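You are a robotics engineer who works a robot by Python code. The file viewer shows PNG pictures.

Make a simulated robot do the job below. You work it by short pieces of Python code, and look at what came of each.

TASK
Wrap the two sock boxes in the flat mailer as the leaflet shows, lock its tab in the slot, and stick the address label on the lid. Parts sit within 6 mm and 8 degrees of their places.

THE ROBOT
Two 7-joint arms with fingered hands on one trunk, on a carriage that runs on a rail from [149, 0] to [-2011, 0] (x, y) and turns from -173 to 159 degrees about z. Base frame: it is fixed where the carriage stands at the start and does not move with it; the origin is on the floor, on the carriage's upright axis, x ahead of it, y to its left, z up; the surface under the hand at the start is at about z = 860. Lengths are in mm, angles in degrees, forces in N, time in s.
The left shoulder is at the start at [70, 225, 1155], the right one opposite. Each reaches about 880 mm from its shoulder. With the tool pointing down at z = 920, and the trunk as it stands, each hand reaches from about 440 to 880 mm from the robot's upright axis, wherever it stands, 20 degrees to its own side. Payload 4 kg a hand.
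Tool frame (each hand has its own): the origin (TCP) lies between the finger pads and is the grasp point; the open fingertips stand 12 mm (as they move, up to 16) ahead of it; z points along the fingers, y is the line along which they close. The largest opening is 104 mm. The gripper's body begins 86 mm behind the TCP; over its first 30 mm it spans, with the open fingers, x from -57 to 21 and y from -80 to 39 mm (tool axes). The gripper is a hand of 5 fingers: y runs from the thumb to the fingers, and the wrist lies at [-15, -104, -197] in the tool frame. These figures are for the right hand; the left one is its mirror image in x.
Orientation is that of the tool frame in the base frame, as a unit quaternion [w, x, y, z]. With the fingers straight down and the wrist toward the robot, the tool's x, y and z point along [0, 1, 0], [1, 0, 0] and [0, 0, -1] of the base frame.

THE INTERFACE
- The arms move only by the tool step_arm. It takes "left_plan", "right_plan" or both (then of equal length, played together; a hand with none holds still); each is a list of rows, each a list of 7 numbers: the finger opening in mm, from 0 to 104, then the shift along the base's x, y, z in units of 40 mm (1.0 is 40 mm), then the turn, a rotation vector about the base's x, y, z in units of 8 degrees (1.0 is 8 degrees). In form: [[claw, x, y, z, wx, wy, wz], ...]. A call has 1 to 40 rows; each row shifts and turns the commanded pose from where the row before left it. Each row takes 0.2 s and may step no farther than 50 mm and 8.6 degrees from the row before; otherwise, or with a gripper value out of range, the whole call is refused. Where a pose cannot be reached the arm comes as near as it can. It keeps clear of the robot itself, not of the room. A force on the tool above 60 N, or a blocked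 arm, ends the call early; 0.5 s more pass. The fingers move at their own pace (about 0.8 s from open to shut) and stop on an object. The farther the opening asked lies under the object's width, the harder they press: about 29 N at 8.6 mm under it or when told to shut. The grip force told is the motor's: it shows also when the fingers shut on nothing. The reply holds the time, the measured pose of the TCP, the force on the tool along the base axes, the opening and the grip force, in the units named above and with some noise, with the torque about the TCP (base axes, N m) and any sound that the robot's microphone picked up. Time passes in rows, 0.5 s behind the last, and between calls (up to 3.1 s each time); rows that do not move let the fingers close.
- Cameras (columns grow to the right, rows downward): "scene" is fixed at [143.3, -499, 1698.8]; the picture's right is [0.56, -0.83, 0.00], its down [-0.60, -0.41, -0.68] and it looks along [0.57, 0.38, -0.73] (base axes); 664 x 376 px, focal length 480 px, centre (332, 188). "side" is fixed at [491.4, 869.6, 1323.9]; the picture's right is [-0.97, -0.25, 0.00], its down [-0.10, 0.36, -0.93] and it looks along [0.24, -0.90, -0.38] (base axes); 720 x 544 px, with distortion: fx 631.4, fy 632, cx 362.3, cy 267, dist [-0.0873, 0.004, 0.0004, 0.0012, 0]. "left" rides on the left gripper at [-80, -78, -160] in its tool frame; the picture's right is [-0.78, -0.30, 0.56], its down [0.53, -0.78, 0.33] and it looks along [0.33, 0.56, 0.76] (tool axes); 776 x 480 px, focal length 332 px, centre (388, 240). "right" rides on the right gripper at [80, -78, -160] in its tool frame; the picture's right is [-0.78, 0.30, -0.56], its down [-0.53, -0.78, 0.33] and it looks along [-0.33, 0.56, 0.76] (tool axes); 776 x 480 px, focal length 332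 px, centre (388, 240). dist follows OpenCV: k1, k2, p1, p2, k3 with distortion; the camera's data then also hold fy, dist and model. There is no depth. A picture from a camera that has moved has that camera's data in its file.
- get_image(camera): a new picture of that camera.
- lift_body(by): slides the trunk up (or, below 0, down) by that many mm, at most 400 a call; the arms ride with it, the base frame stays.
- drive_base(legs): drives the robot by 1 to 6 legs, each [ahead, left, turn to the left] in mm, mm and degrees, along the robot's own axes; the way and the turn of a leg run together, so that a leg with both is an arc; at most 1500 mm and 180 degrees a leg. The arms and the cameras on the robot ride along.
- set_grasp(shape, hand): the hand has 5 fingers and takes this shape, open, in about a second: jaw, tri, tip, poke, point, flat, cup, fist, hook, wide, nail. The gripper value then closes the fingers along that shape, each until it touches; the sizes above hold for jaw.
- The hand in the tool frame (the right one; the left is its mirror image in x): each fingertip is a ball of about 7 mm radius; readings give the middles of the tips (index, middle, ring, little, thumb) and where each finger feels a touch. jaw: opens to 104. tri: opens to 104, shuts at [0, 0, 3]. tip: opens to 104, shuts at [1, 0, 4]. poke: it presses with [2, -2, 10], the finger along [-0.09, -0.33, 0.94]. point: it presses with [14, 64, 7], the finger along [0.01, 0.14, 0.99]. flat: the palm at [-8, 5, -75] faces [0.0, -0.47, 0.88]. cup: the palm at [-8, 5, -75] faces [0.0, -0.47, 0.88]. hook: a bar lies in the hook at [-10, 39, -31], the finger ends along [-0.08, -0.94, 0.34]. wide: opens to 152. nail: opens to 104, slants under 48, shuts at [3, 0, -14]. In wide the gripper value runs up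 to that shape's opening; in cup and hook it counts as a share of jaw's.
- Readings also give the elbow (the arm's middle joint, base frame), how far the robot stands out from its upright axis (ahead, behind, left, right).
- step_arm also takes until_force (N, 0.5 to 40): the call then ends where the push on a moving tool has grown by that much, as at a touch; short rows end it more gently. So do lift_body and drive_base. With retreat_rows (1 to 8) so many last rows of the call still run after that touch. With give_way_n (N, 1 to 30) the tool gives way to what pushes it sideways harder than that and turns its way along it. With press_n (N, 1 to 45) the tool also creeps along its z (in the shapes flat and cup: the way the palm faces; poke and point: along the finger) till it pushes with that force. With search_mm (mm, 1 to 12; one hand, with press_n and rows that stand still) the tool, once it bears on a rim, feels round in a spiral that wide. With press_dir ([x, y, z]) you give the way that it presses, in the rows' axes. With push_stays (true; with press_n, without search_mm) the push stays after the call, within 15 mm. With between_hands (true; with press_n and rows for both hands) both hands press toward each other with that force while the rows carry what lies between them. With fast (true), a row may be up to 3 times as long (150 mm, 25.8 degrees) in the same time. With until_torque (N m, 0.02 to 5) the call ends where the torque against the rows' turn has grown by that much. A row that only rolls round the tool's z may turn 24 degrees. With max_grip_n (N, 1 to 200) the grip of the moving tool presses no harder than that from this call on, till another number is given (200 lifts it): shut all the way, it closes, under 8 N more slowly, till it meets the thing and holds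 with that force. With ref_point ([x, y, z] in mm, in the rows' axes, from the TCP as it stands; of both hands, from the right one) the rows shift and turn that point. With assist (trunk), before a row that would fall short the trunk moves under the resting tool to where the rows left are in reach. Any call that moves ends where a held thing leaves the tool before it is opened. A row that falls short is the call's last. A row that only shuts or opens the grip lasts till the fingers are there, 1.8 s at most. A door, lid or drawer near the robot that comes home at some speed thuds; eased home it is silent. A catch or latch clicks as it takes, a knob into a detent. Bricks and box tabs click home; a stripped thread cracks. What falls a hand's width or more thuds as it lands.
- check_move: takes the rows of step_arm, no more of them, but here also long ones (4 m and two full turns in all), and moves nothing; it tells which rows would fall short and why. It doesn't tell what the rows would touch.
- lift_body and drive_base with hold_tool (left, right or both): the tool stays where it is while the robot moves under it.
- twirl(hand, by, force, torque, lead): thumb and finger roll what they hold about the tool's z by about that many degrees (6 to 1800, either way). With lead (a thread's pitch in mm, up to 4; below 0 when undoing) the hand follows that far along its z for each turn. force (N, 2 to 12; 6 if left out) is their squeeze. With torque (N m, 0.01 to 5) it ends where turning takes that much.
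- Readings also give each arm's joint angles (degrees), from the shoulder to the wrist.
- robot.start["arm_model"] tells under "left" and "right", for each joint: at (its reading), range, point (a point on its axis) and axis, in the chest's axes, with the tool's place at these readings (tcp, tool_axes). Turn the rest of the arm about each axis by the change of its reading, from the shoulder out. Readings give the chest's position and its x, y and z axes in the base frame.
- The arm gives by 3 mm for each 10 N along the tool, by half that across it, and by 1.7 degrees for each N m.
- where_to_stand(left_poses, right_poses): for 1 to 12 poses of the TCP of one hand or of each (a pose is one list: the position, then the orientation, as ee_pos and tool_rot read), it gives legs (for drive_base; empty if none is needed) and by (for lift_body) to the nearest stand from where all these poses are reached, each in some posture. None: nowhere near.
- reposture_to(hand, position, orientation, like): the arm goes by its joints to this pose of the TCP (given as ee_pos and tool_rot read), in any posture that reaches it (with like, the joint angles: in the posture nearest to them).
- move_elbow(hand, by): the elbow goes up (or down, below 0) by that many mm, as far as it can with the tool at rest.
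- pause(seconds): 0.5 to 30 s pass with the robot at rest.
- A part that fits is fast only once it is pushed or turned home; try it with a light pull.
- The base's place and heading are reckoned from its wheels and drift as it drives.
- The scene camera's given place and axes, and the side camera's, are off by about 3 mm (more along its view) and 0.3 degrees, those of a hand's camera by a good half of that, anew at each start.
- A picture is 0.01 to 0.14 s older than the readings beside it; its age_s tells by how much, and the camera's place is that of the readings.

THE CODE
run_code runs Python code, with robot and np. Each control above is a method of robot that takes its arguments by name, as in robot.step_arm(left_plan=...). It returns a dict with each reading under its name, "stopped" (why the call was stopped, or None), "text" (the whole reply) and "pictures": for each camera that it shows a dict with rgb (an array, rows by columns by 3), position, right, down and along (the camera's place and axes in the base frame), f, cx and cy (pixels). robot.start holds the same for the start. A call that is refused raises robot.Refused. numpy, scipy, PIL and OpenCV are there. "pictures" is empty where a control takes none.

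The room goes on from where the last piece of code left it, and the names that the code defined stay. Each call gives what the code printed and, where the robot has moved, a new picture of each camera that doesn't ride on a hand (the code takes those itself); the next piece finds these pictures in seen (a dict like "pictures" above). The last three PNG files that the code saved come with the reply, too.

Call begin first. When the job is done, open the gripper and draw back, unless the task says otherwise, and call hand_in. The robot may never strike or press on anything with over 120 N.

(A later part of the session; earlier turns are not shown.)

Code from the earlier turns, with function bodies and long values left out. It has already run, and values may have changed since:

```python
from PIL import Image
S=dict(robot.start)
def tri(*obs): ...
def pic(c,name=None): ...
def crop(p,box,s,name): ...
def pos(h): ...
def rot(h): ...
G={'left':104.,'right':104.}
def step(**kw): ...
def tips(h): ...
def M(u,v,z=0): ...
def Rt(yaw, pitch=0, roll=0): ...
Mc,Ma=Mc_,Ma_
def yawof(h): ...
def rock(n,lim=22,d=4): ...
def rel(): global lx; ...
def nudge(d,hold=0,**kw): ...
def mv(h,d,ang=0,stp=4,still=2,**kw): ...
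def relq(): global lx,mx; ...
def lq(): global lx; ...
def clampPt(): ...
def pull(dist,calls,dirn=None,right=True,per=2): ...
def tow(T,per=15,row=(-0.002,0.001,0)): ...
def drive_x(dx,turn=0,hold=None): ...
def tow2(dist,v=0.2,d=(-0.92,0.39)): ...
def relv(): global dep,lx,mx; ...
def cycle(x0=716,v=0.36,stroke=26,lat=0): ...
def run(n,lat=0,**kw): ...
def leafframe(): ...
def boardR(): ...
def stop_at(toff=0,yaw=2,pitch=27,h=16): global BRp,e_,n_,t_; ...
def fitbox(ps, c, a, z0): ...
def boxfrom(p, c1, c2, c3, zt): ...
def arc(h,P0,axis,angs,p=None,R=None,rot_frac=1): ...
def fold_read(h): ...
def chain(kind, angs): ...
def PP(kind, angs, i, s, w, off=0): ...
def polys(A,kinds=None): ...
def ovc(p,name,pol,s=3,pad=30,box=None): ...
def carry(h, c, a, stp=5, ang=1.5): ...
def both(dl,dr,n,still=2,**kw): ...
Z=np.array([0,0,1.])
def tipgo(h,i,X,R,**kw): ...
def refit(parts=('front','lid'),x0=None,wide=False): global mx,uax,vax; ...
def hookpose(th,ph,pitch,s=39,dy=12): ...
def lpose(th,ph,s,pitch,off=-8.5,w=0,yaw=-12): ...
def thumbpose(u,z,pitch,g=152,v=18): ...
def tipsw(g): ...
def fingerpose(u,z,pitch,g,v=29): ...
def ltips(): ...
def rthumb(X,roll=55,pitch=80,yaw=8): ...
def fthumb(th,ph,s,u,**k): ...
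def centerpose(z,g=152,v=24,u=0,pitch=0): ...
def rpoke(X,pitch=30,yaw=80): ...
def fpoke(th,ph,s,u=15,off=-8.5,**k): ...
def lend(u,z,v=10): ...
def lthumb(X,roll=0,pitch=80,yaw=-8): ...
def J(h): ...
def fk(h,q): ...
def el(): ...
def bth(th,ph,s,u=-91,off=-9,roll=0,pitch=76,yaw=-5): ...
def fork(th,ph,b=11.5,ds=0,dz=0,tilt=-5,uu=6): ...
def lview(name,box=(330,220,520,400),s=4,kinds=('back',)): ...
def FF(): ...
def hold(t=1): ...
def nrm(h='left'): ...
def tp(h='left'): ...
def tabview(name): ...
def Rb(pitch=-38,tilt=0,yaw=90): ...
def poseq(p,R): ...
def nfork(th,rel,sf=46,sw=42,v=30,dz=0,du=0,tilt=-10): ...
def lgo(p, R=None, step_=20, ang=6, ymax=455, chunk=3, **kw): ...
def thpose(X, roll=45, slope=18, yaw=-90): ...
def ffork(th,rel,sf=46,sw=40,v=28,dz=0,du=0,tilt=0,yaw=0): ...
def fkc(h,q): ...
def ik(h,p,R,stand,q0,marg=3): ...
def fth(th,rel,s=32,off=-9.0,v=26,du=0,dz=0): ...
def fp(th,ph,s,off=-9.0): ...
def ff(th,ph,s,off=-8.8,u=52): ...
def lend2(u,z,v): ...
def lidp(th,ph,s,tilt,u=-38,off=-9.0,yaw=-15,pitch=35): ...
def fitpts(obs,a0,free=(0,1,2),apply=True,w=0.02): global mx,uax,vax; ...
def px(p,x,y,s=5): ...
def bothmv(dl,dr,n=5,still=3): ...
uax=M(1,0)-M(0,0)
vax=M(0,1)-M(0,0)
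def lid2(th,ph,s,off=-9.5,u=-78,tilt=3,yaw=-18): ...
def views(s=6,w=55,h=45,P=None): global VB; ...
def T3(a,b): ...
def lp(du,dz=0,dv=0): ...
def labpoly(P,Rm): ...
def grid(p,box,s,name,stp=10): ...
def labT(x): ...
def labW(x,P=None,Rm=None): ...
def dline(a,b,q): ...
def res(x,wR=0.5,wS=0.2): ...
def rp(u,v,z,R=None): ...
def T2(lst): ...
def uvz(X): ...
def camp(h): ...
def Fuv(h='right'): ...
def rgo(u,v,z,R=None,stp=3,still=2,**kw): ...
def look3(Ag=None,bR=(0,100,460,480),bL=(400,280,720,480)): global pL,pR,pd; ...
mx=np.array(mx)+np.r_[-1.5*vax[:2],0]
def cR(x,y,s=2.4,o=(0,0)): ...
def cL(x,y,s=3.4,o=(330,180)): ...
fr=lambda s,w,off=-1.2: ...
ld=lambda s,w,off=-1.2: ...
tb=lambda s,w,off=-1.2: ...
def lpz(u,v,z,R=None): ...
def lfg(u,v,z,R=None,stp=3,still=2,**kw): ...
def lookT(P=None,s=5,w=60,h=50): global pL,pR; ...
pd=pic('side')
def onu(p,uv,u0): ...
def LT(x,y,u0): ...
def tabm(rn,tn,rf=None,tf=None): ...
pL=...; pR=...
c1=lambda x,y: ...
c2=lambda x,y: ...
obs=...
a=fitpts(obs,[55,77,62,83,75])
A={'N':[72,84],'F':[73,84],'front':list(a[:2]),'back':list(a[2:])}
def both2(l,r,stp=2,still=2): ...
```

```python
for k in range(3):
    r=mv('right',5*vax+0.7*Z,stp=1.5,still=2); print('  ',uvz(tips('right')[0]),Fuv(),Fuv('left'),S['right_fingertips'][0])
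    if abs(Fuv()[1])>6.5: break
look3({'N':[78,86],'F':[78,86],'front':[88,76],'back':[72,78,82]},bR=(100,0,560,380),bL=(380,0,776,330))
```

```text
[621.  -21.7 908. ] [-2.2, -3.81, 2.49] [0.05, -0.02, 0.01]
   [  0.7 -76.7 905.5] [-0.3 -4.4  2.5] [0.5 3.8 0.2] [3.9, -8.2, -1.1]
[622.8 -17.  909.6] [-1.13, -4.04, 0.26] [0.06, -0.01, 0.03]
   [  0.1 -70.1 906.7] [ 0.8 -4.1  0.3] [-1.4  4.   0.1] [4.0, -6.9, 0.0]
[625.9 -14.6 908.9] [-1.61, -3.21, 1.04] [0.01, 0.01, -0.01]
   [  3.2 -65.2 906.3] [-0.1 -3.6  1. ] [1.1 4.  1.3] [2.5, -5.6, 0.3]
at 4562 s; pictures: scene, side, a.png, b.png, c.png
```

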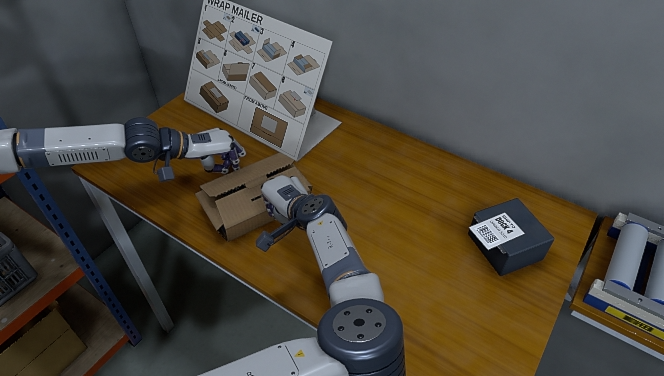

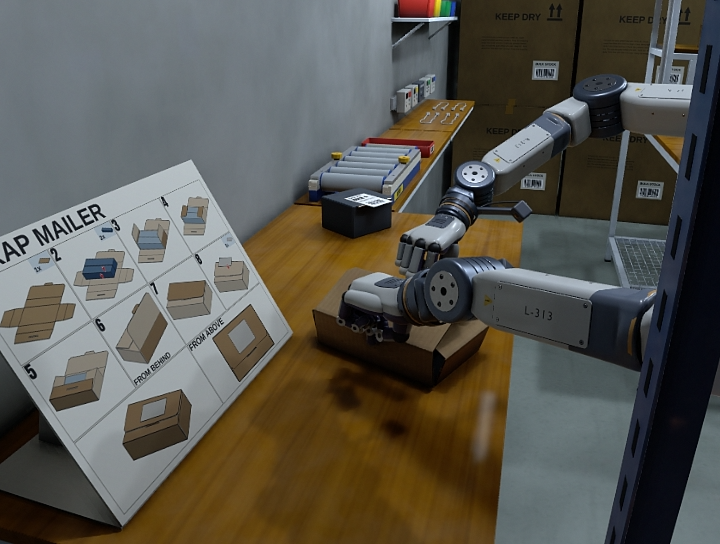

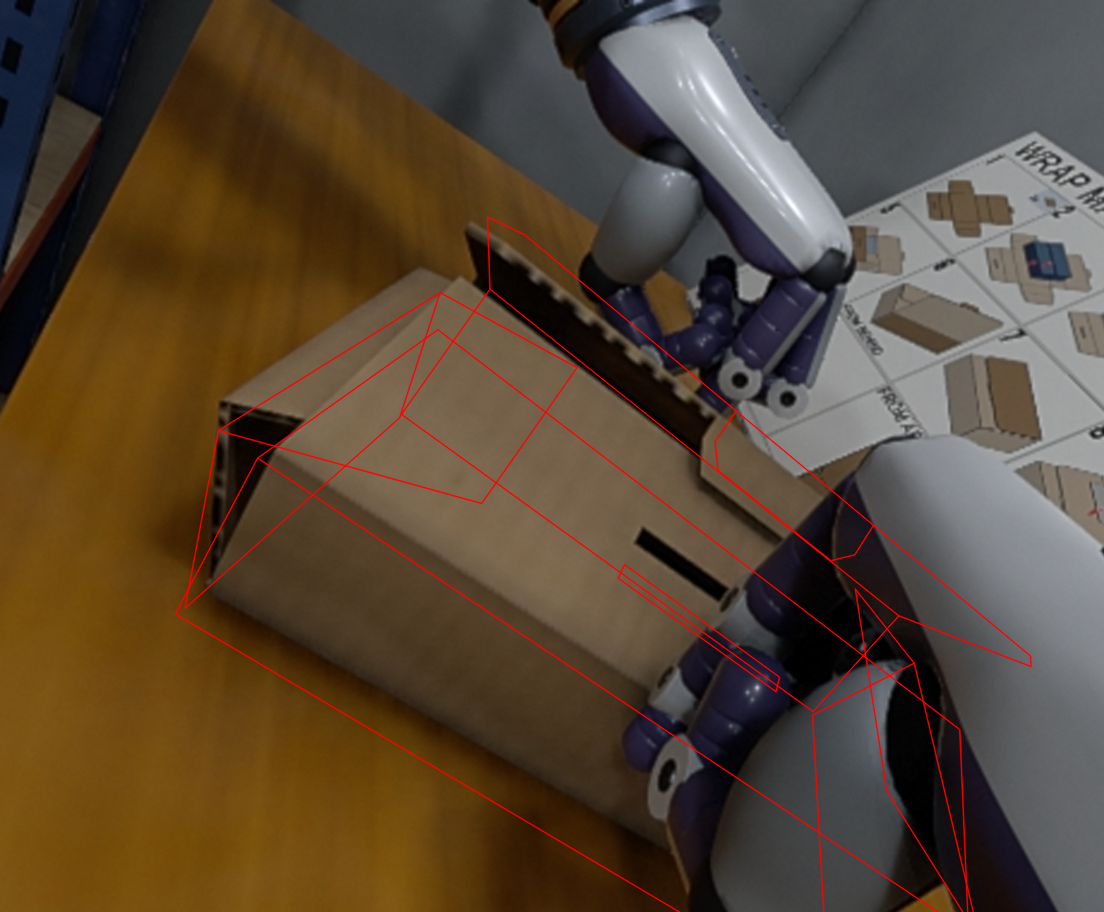

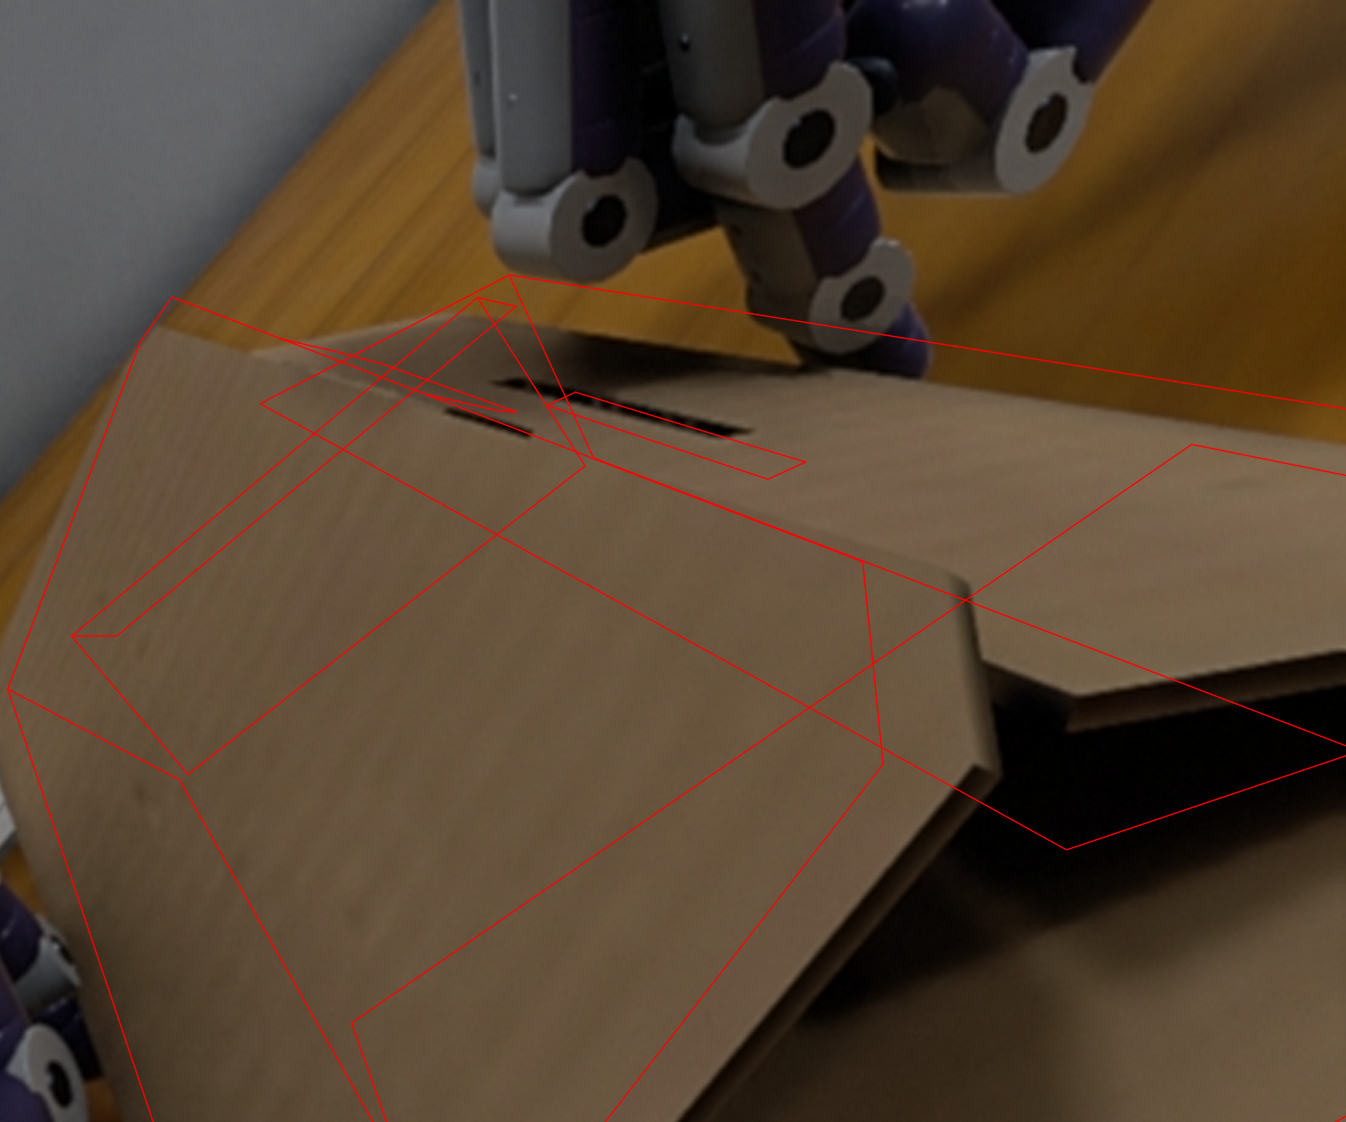

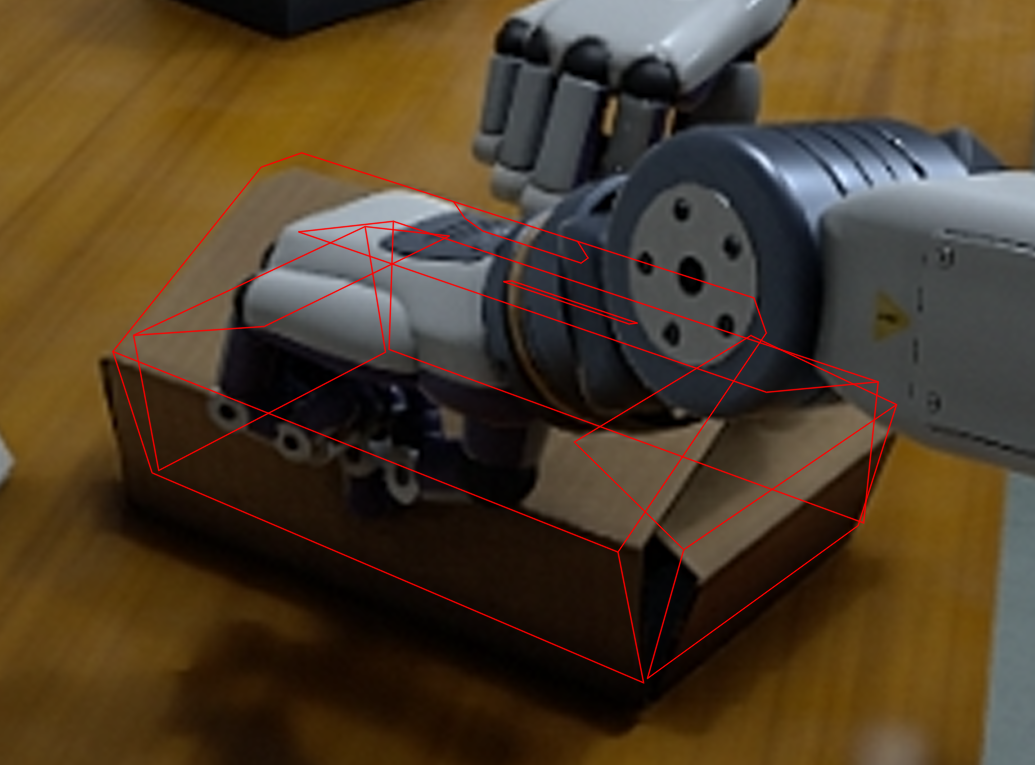

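```python
c1=lambda x,y:cR(x,y,2.4,(100,0)); c2=lambda x,y:cL(x,y,3.4,(380,0))
fw=lambda s,w,off=-1.2:(lambda x:PP('front',x[0:2],0,s,w,off))
obs=[(pR,fw(0,-101.5),c1(211,593)),(pR,fr(0,-101.5),c1(273,447)),(pR,fr(62,-95.5),c1(459,277)),(pR,fr(34.5,-26),c1(643,527)),(pR,fr(29.5,-26),c1(633,542)),(pR,ld(96,-25),c1(718,414)),(pR,tb(15.5,-20),c1(700,476)),(pR,ld(85.5,-101.5),c1(468,223)),
(pL,fr(34.5,26),c2(492,384)),(pL,fr(29.5,26),c2(525,379)),(pL,fr(34.5,-26),c2(718,436)),(pL,fr(29.5,-26),c2(754,431)),(pL,ld(96,91),c2(157,325)),(pL,ld(96,-91),c2(953,572)),(pL,ld(85.5,-101.5),c2(978,765)),(pL,fr(62,-95.5),c2(1072,695))]
a=fitpts(obs,[82,77,83,78,82]); print(mx); A={'N':[72,95],'F':[73,95],'front':list(a[:2]),'back':list(a[2:])}
def rep(A):
    print('root',uvz(PP('back',A['back'],2,0,0)),'tip',uvz(PP('back',A['back'],2,15.5,0)),'slot',uvz(PP('front',A['front'],1,32,0,-1.2)),'flap edge',uvz(PP('front',A['front'],1,62,0,-1.2)))
rep(A); print(uvz(tips('left')[0]),uvz(tips('right')[0]))
ovc(pR,'a',polys(A),s=2.4,box=(100,0,560,380)); ovc(pd,'c',polys(A),s=4.5,box=(290,230,520,400))
```

```text
fit [ 80.7  66.6  85.8  68.8 108.6   4.6  15.9   2.5] res [-2.6 -1.5  0.4  0.8  1.2 -1.7  1.7  1.3  2.4  1.7  1.9  0.9 -1.3  0.4  0.7 -0.9  0.4  0.9 -1.   0.9  0.4  2.4  0.6  2.   2.8  0.2 -1.2 -1.1  0.3  1.   1.3
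 -0.5 -0.  -0.2  0.1 -0.2  0.5]
[651.9  57.6 -23.3]
root [  0.  -19.  958.9] tip [  0.  -20.8 943.5] slot [  0.  -45.7 931.9] flap edge [ -0.  -20.4 948.1]
[-10.7  75.9 907.2] [  2.4 -81.6 906.3]
at 4562 s; pictures: a.png, c.png
```

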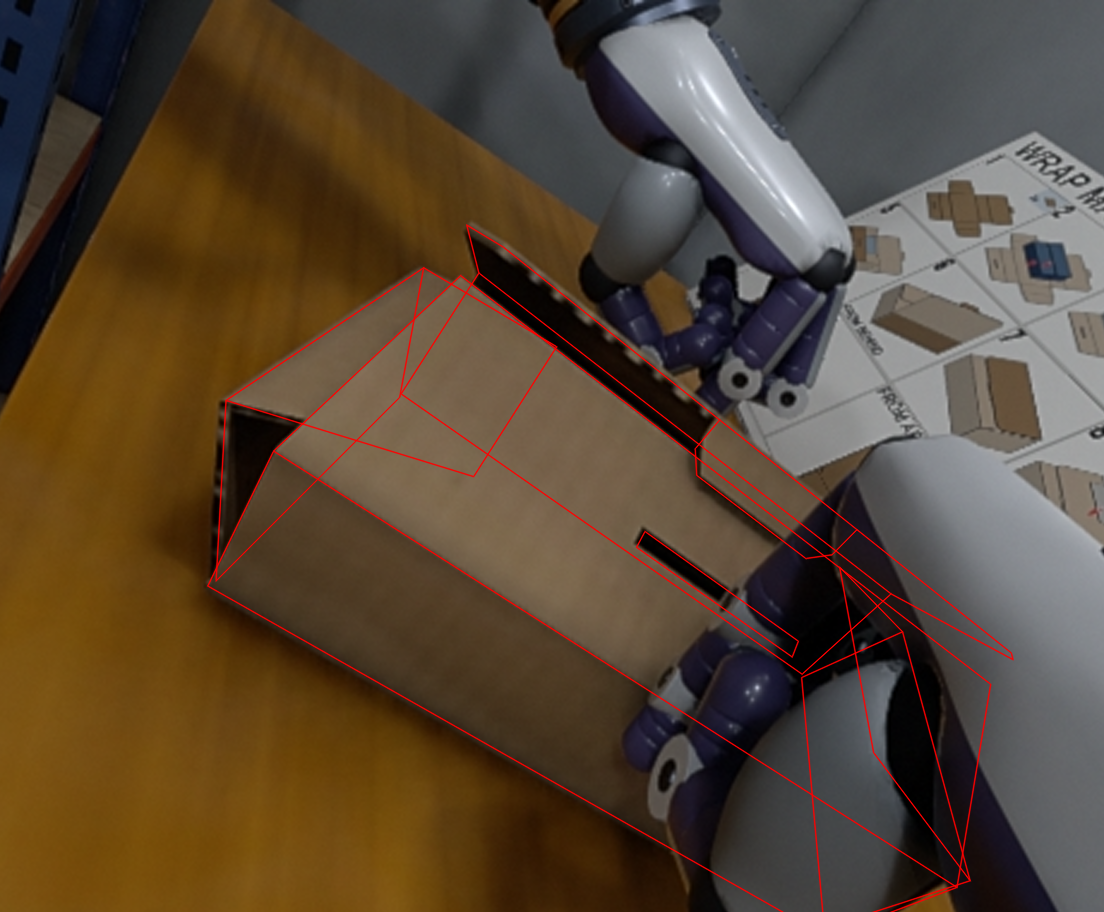

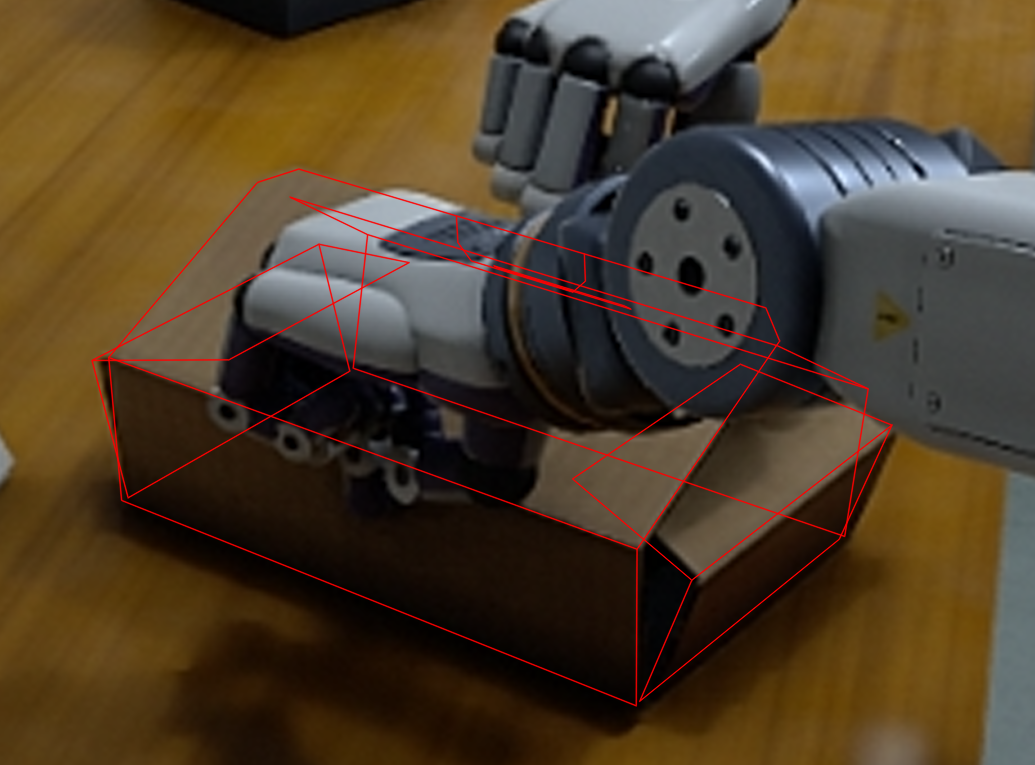

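```python
ims=[]
for k in range(3):
    r=bothmv(-3*vax,1.5*vax+0.3*Z,n=3,still=2); print('  ',uvz(tips('left')[0]),Fuv('left'),uvz(tips('right')[0]),Fuv())
    pR,pL,im=views(s=4,w=75,h=45,P=M(-10,-30,940)); ims.append(im)
    if abs(Fuv()[1])>6.5: break
Image.fromarray(np.vstack(ims)).save('a.png'); pd=pic('side'); crop(pd,(290,230,520,400),4.5,'c')
```

```text
FL [1.02, 4.54, 1.71] FR [-1.4, -3.75, -0.15] touch [True, False, False, False, False]
   [ -9.3  73.  904.6] [-0.9  4.6  1.7] [ -0.8 -81.  905.8] [ 0.2 -4.  -0.1]
FL [0.75, 4.64, 1.52] FR [-1.57, -4.69, 0.04] touch [True, False, False, False, False]
   [ -6.6  69.5 906.3] [-1.1  4.6  1.5] [  0.1 -76.7 908.3] [ 0.4 -4.9  0. ]
FL [2.31, 4.87, 0.91] FR [-2.0, -5.85, -1.29] touch [True, False, False, False, False]
   [ -3.3  68.4 907.2] [0.2 5.4 0.9] [ -0.2 -70.8 907.1] [ 0.5 -6.2 -1.3]
at 4567 s; pictures: scene, side, a.png, c.png
```

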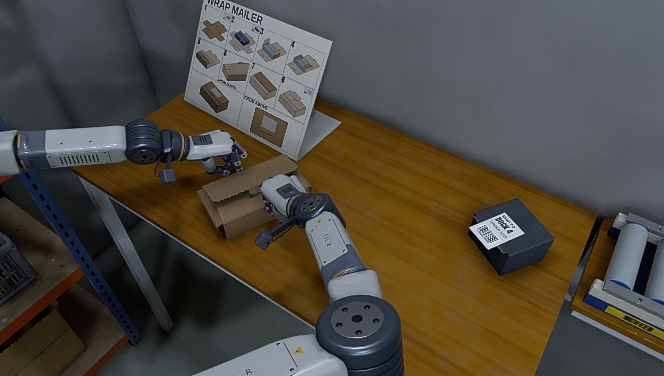

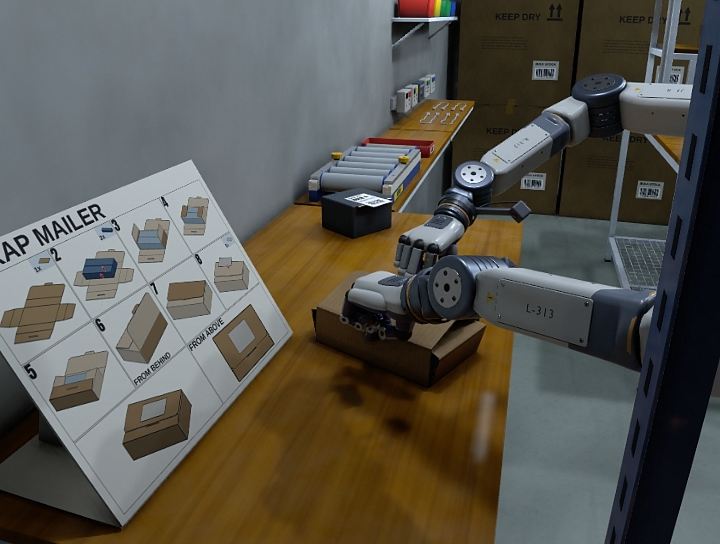

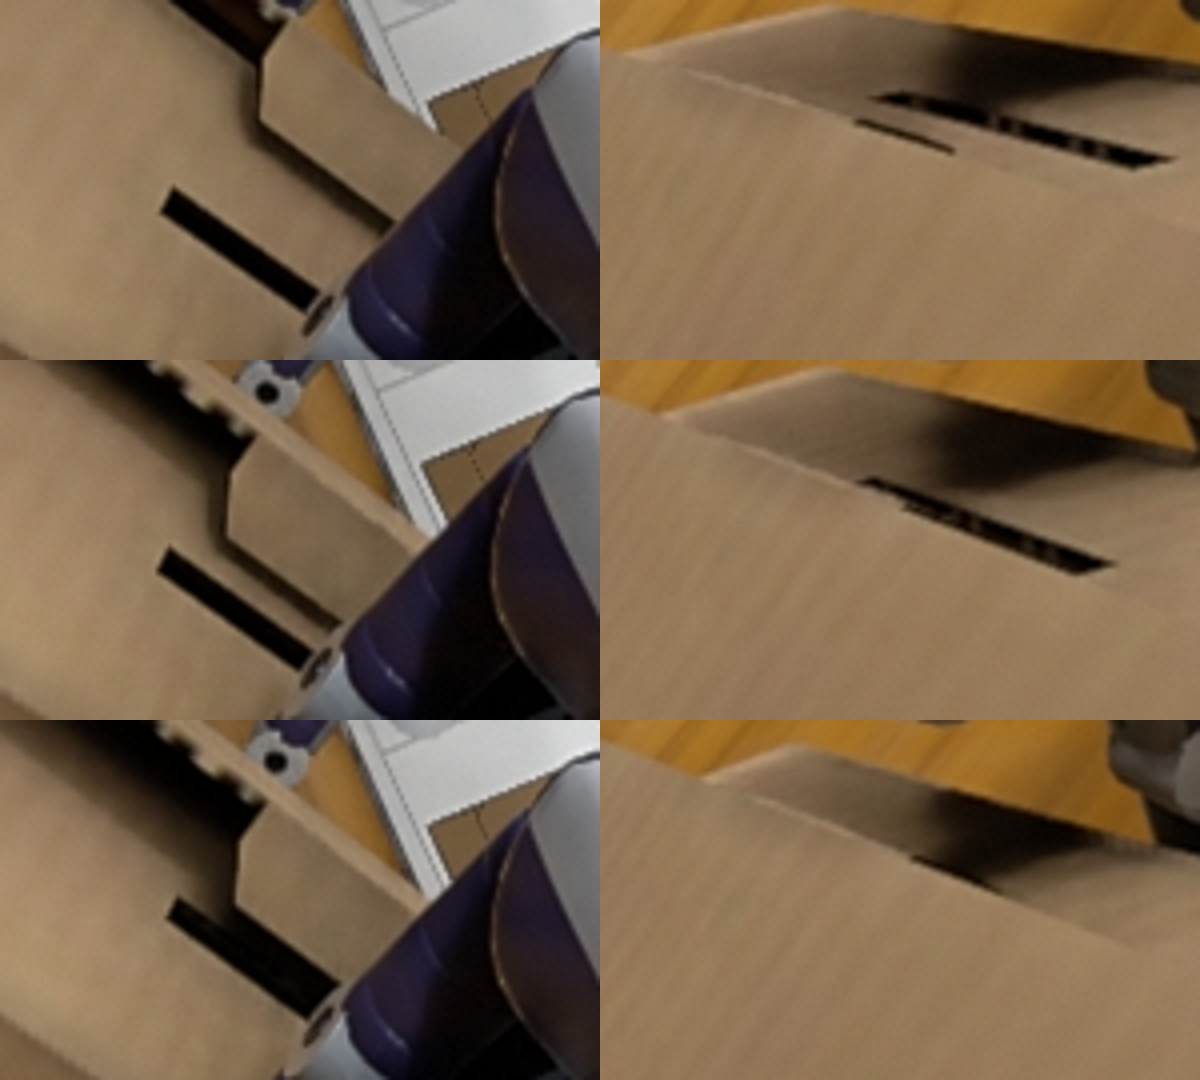

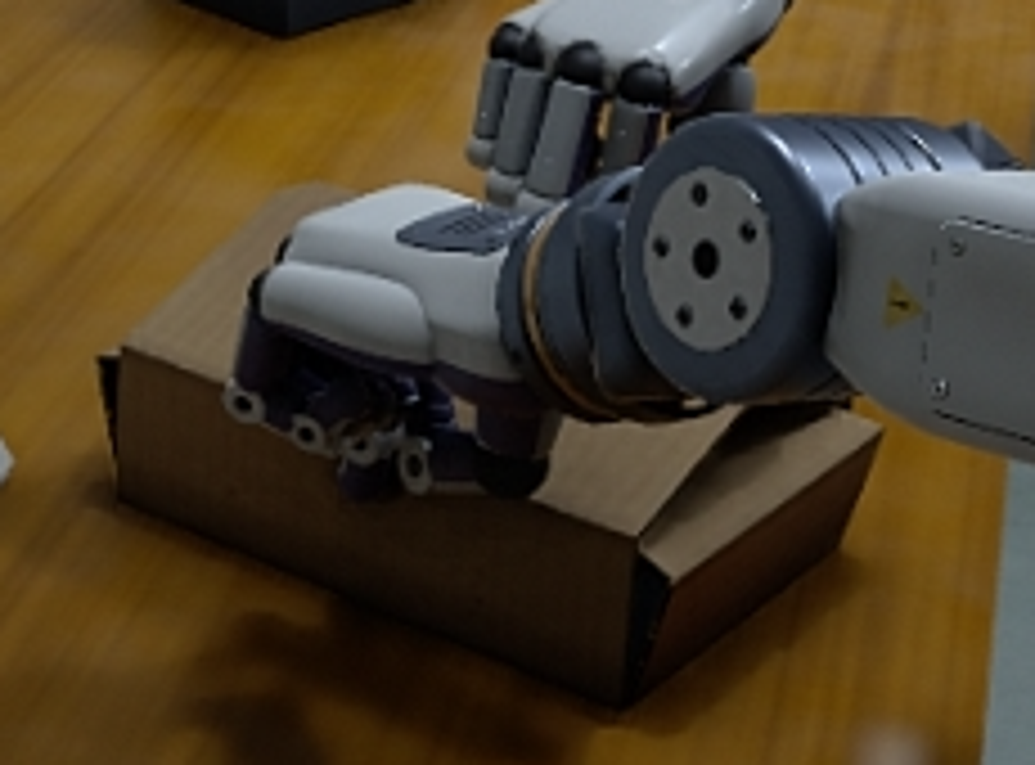

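```python
def bm(dl,dr,n=4):
    r=bothmv(dl[0]*uax+dl[1]*vax+dl[2]*Z,dr[0]*uax+dr[1]*vax+dr[2]*Z,n=n,still=2); print('   L',uvz(tips('left')[0]),Fuv('left'),'R',uvz(tips('right')[0]),Fuv(),r.get('heard')); return r
ims=[]
bm((0,2,10),(0,-2,0),6)
for dl,dr in [((0,-1.5,5),(0,0,0)),((0,-5,3.5),(0,0,0)),((0,-8,2),(0,0,0))]:
    bm(dl,dr,5); pR,pL,im=views(s=4,w=75,h=45,P=M(-10,-30,935)); ims.append(im)
Image.fromarray(np.vstack(ims)).save('a.png'); pd=pic('side'); crop(pd,(290,230,520,400),4.5,'c')
```

```text
FL [0.89, 2.99, -0.88] FR [-1.22, -2.64, -1.02] touch [True, False, False, False, False]
   L [ -1.7  68.4 914.8] [-0.4  3.1 -0.9] R [  0.4 -72.  907.3] [-0.1 -2.9 -1. ] None
FL [1.42, 3.41, -1.0] FR [-1.62, -3.61, -0.99] touch [True, False, False, False, False]
   L [ -5.8  69.6 920.1] [-0.1  3.7 -1. ] R [  1.9 -72.  905.9] [-0.1 -4.  -1. ] None
FL [2.44, 5.54, -0.99] FR [-2.28, -5.45, -0.69] touch [True, False, False, False, False]
   L [ -4.7  63.  925.1] [ 0.1  6.  -1. ] R [  1.8 -71.3 906.7] [ 0.1 -5.9 -0.7] None
FL [3.79, 9.48, -0.2] FR [-3.79, -9.61, 0.56] touch [True, False, False, False, False]
   L [-11.8  60.  927.1] [-0.3 10.2 -0.2] R [  0.9 -76.4 908.7] [  0.3 -10.3   0.6] None
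at 4576 s; pictures: scene, side, a.png, c.png
```

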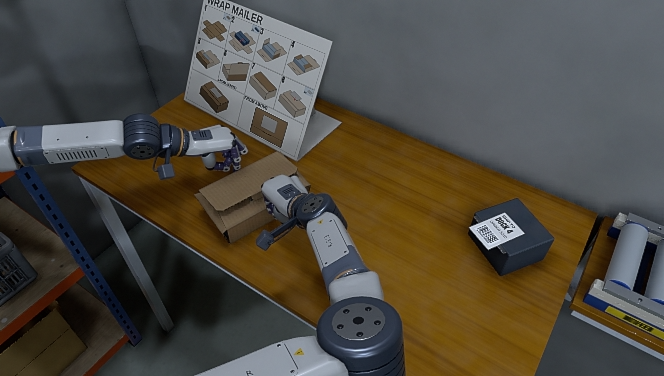

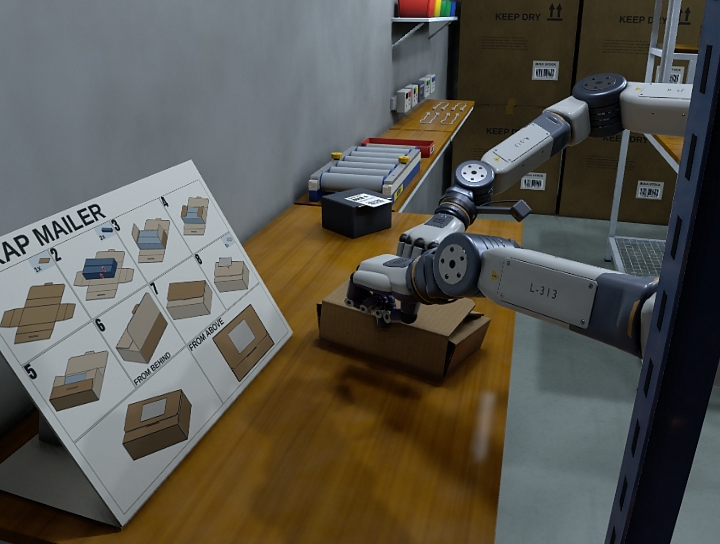

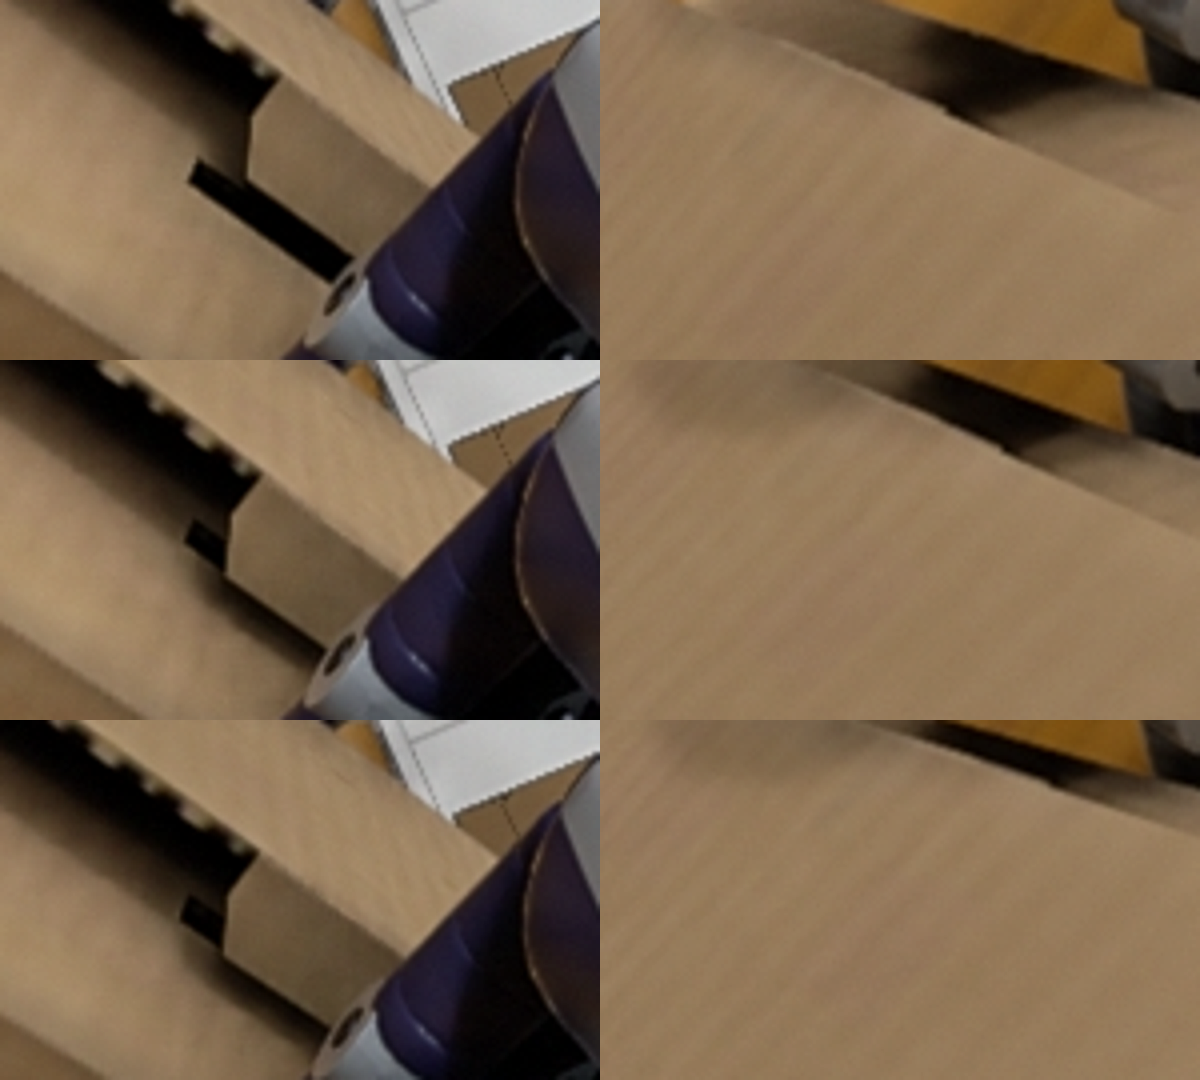

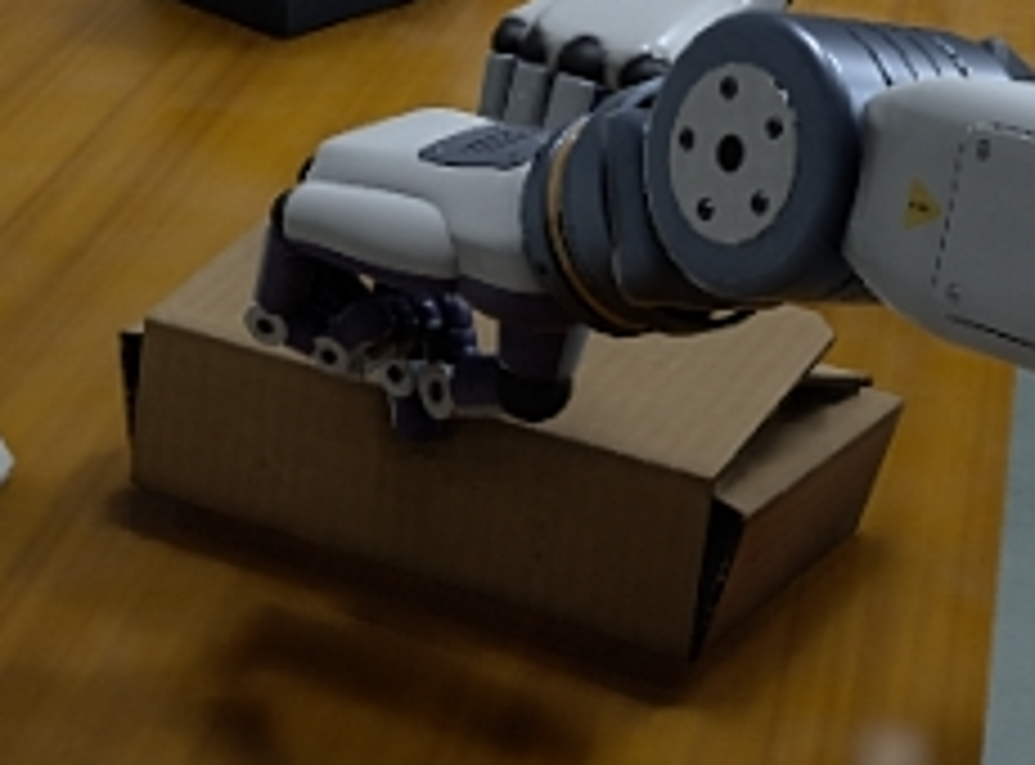

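```python
bm((0,7,-5),(0,0,0),5); bm((0,4,-9),(0,0,0),5)
pR=pic('right'); pL=pic('left'); pd=pic('side')
ovc(pR,'a',polys(A),s=2.4,box=(100,0,560,380)); ovc(pL,'b',[],s=2.4,box=(250,0,776,420)); ovc(pd,'c',polys(A),s=4.5,box=(290,230,520,400))
```

```text
FL [2.74, 8.01, -0.79] FR [-2.69, -8.1, -0.72] touch [True, False, False, False, False]
   L [ -7.8  65.6 920.9] [-0.7  8.4 -0.8] R [  1.5 -69.7 907. ] [ 0.7 -8.5 -0.7] None
FL [1.47, 4.31, -0.91] FR [-0.95, -4.23, -0.06] touch [True, False, False, False, False]
   L [-13.6  65.5 913.4] [-0.4  4.5 -0.9] R [  1.8 -71.2 907.2] [ 0.8 -4.3 -0.1] None
at 4580 s; pictures: scene, side, a.png, b.png, c.png
```

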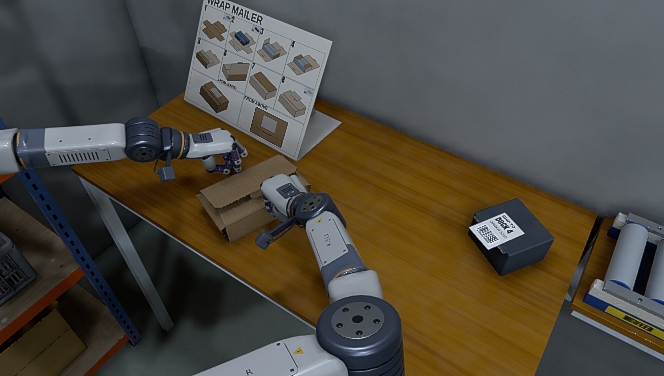

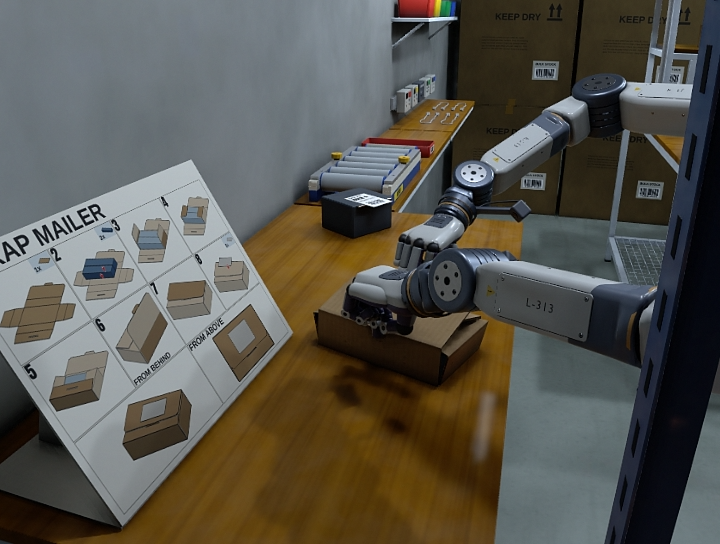

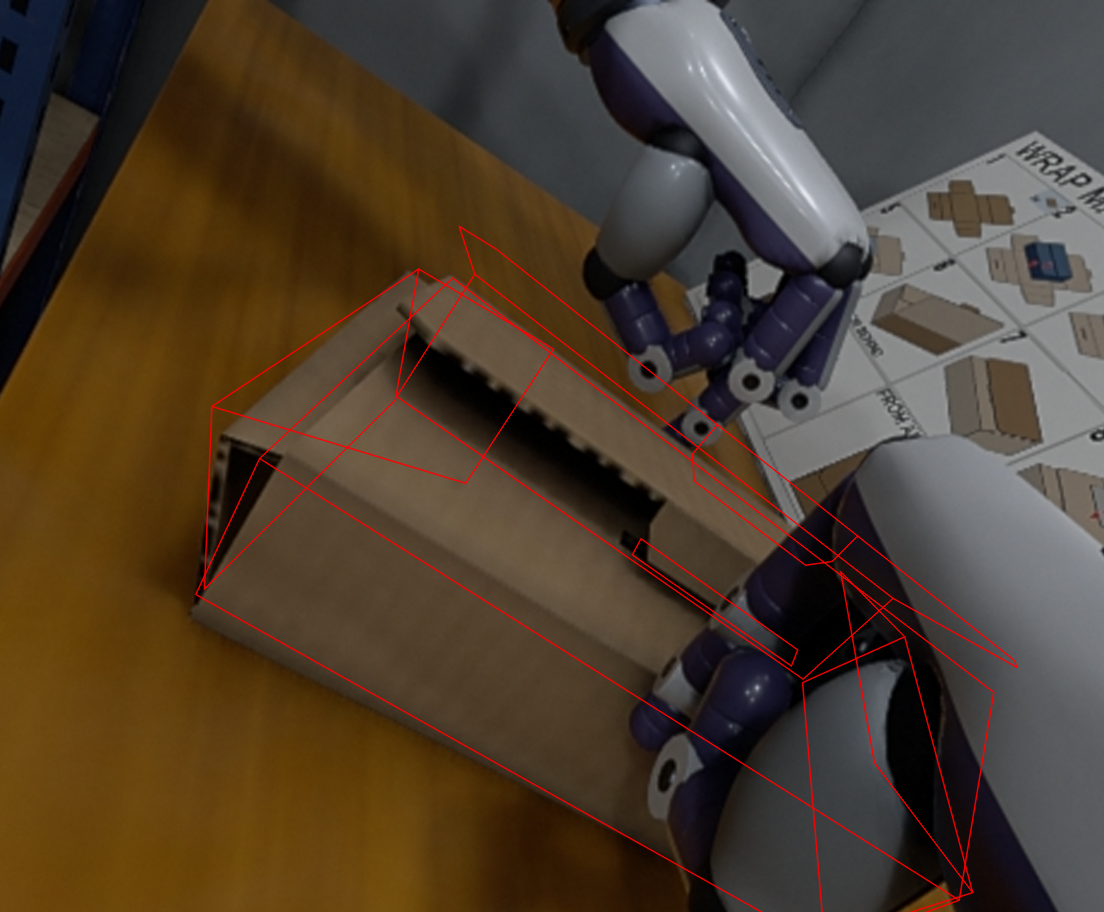

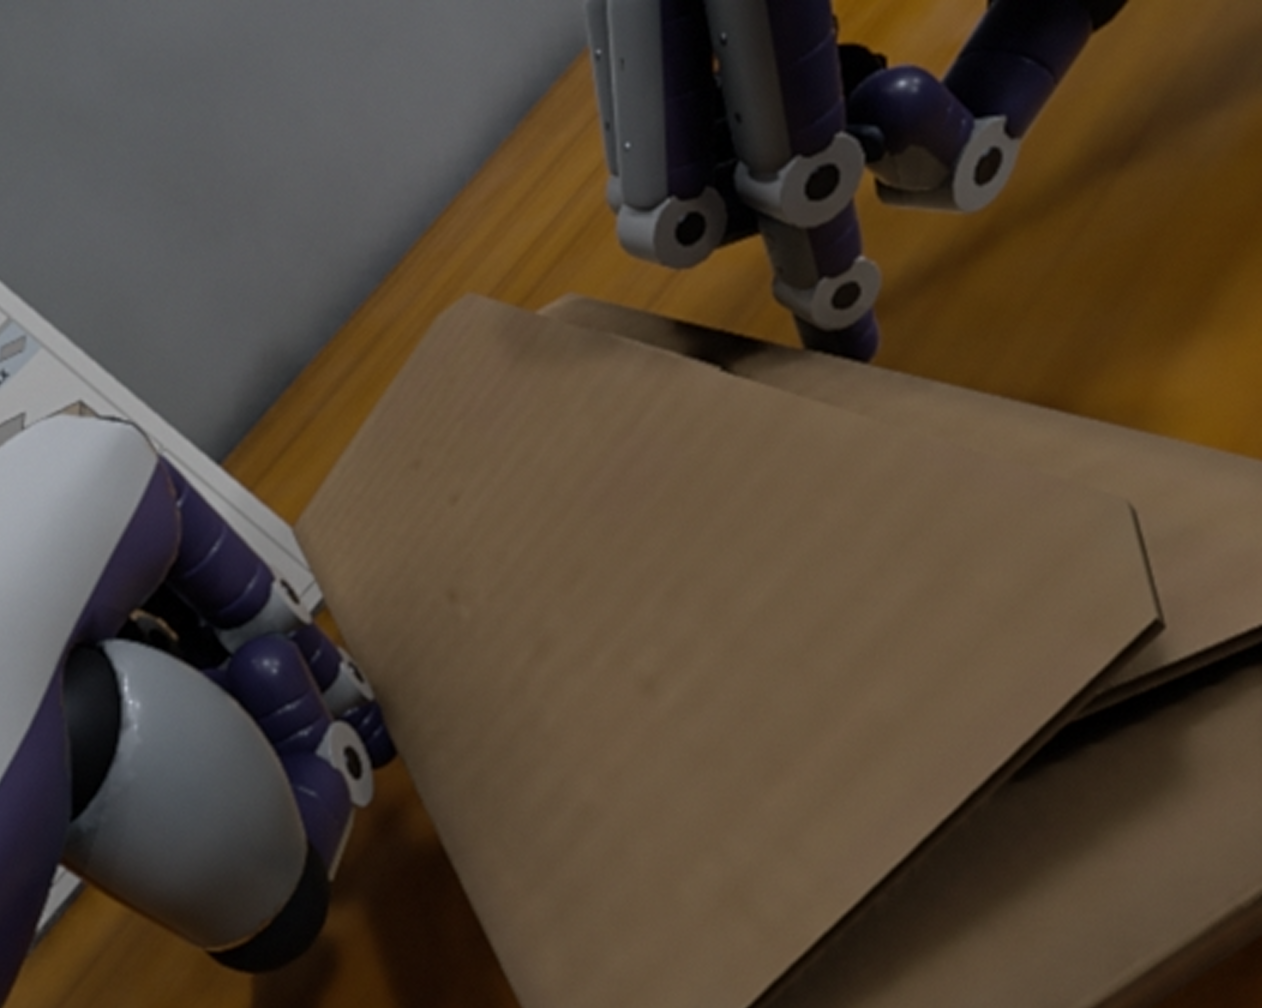

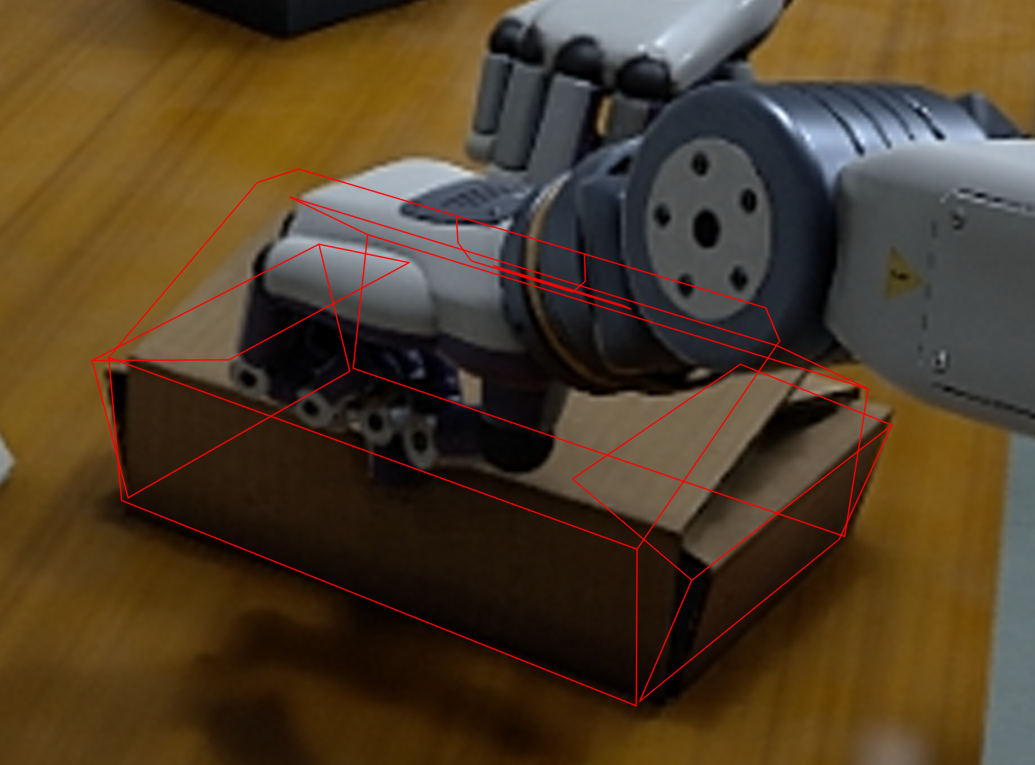

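```python
c1=lambda x,y:cR(x,y,2.4,(100,0)); c2=lambda x,y:cL(x,y,2.4,(250,0)); c3=lambda x,y:cR(x,y,4.5,(290,230))
obs=[(pR,fw(0,-101.5),c1(192,614)),(pR,fr(0,-101.5),c1(281,452)),(pR,fr(34.5,-26),c1(629,529)),(pR,fr(29.5,-26),c1(620,543)),(pR,ld(96,-25),c1(664,502)),(pR,tb(15.5,-20),c1(647,559)),(pR,ld(85.5,-101.5),c1(399,303)),(pR,ld(0,-101.5),c1(452,275)),
(pL,ld(96,91),c2(470,293)),(pL,ld(96,-91),c2(1131,503)),(pL,ld(85.5,-101.5),c2(1160,618)),(pL,ld(0,101.5),c2(295,527)),(pL,fr(0,101.5),c2(570,295)),(pL,ld(96,-25),c2(722,367))]
a=fitpts(obs,[90,75,92,76,85]); print(mx); A={'N':[76,95],'F':[76,95],'front':list(a[:2]),'back':list(a[2:])}; rep(A)
print(uvz(tips('left')[0]),uvz(tips('right')[0]))
for nm,o_ in [('IP',[(pR,*c1(648,368)),(pL,*c2(352,763))]),('MP',[(pR,*c1(606,272)),(pd,*c3(520,440)),(pL,*c2(262,905))])]:
    X,e=tri(*o_); print(nm,uvz(X),np.round(rot('left').T@(X-pos('left')),1),np.round(e,1))
ovc(pR,'a',polys(A),s=2.4,box=(100,0,560,380)); ovc(pd,'c',polys(A),s=4.5,box=(290,230,520,400))
```

```text
fit [ 90.5  73.4  97.6  68.4 105.6  -1.2   2.    3.2] res [-0.7 -0.5  0.6 -1.2  0.2  1.3  2.   1.1  3.   0.3 -0.3  0.  -1.  -1.7 -1.2 -0.8  2.3  0.3 -0.8 -1.8  0.1  0.9 -0.1  1.5 -0.1 -0.   1.4  2.1  0.  -0.   0.1
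 -0.2  0.4]
[650.7  59.6 -20.1]
root [  0.  -36.7 940.6] tip [ -0.  -36.2 925.1] slot [ -0.  -32.9 924.4] flap edge [  0.   -4.1 932.7]
[ -8.1  64.6 913.4] [ -0.5 -72.6 907.2]
IP [-31.5  63.  932.2] [-11.4 -20.9 -26.5] [0.8 0.8]
MP [-60.5  80.1 945.5] [ -1.7 -45.  -51.8] [1.5 0.4 1.3]
at 4580 s; pictures: a.png, c.png
```

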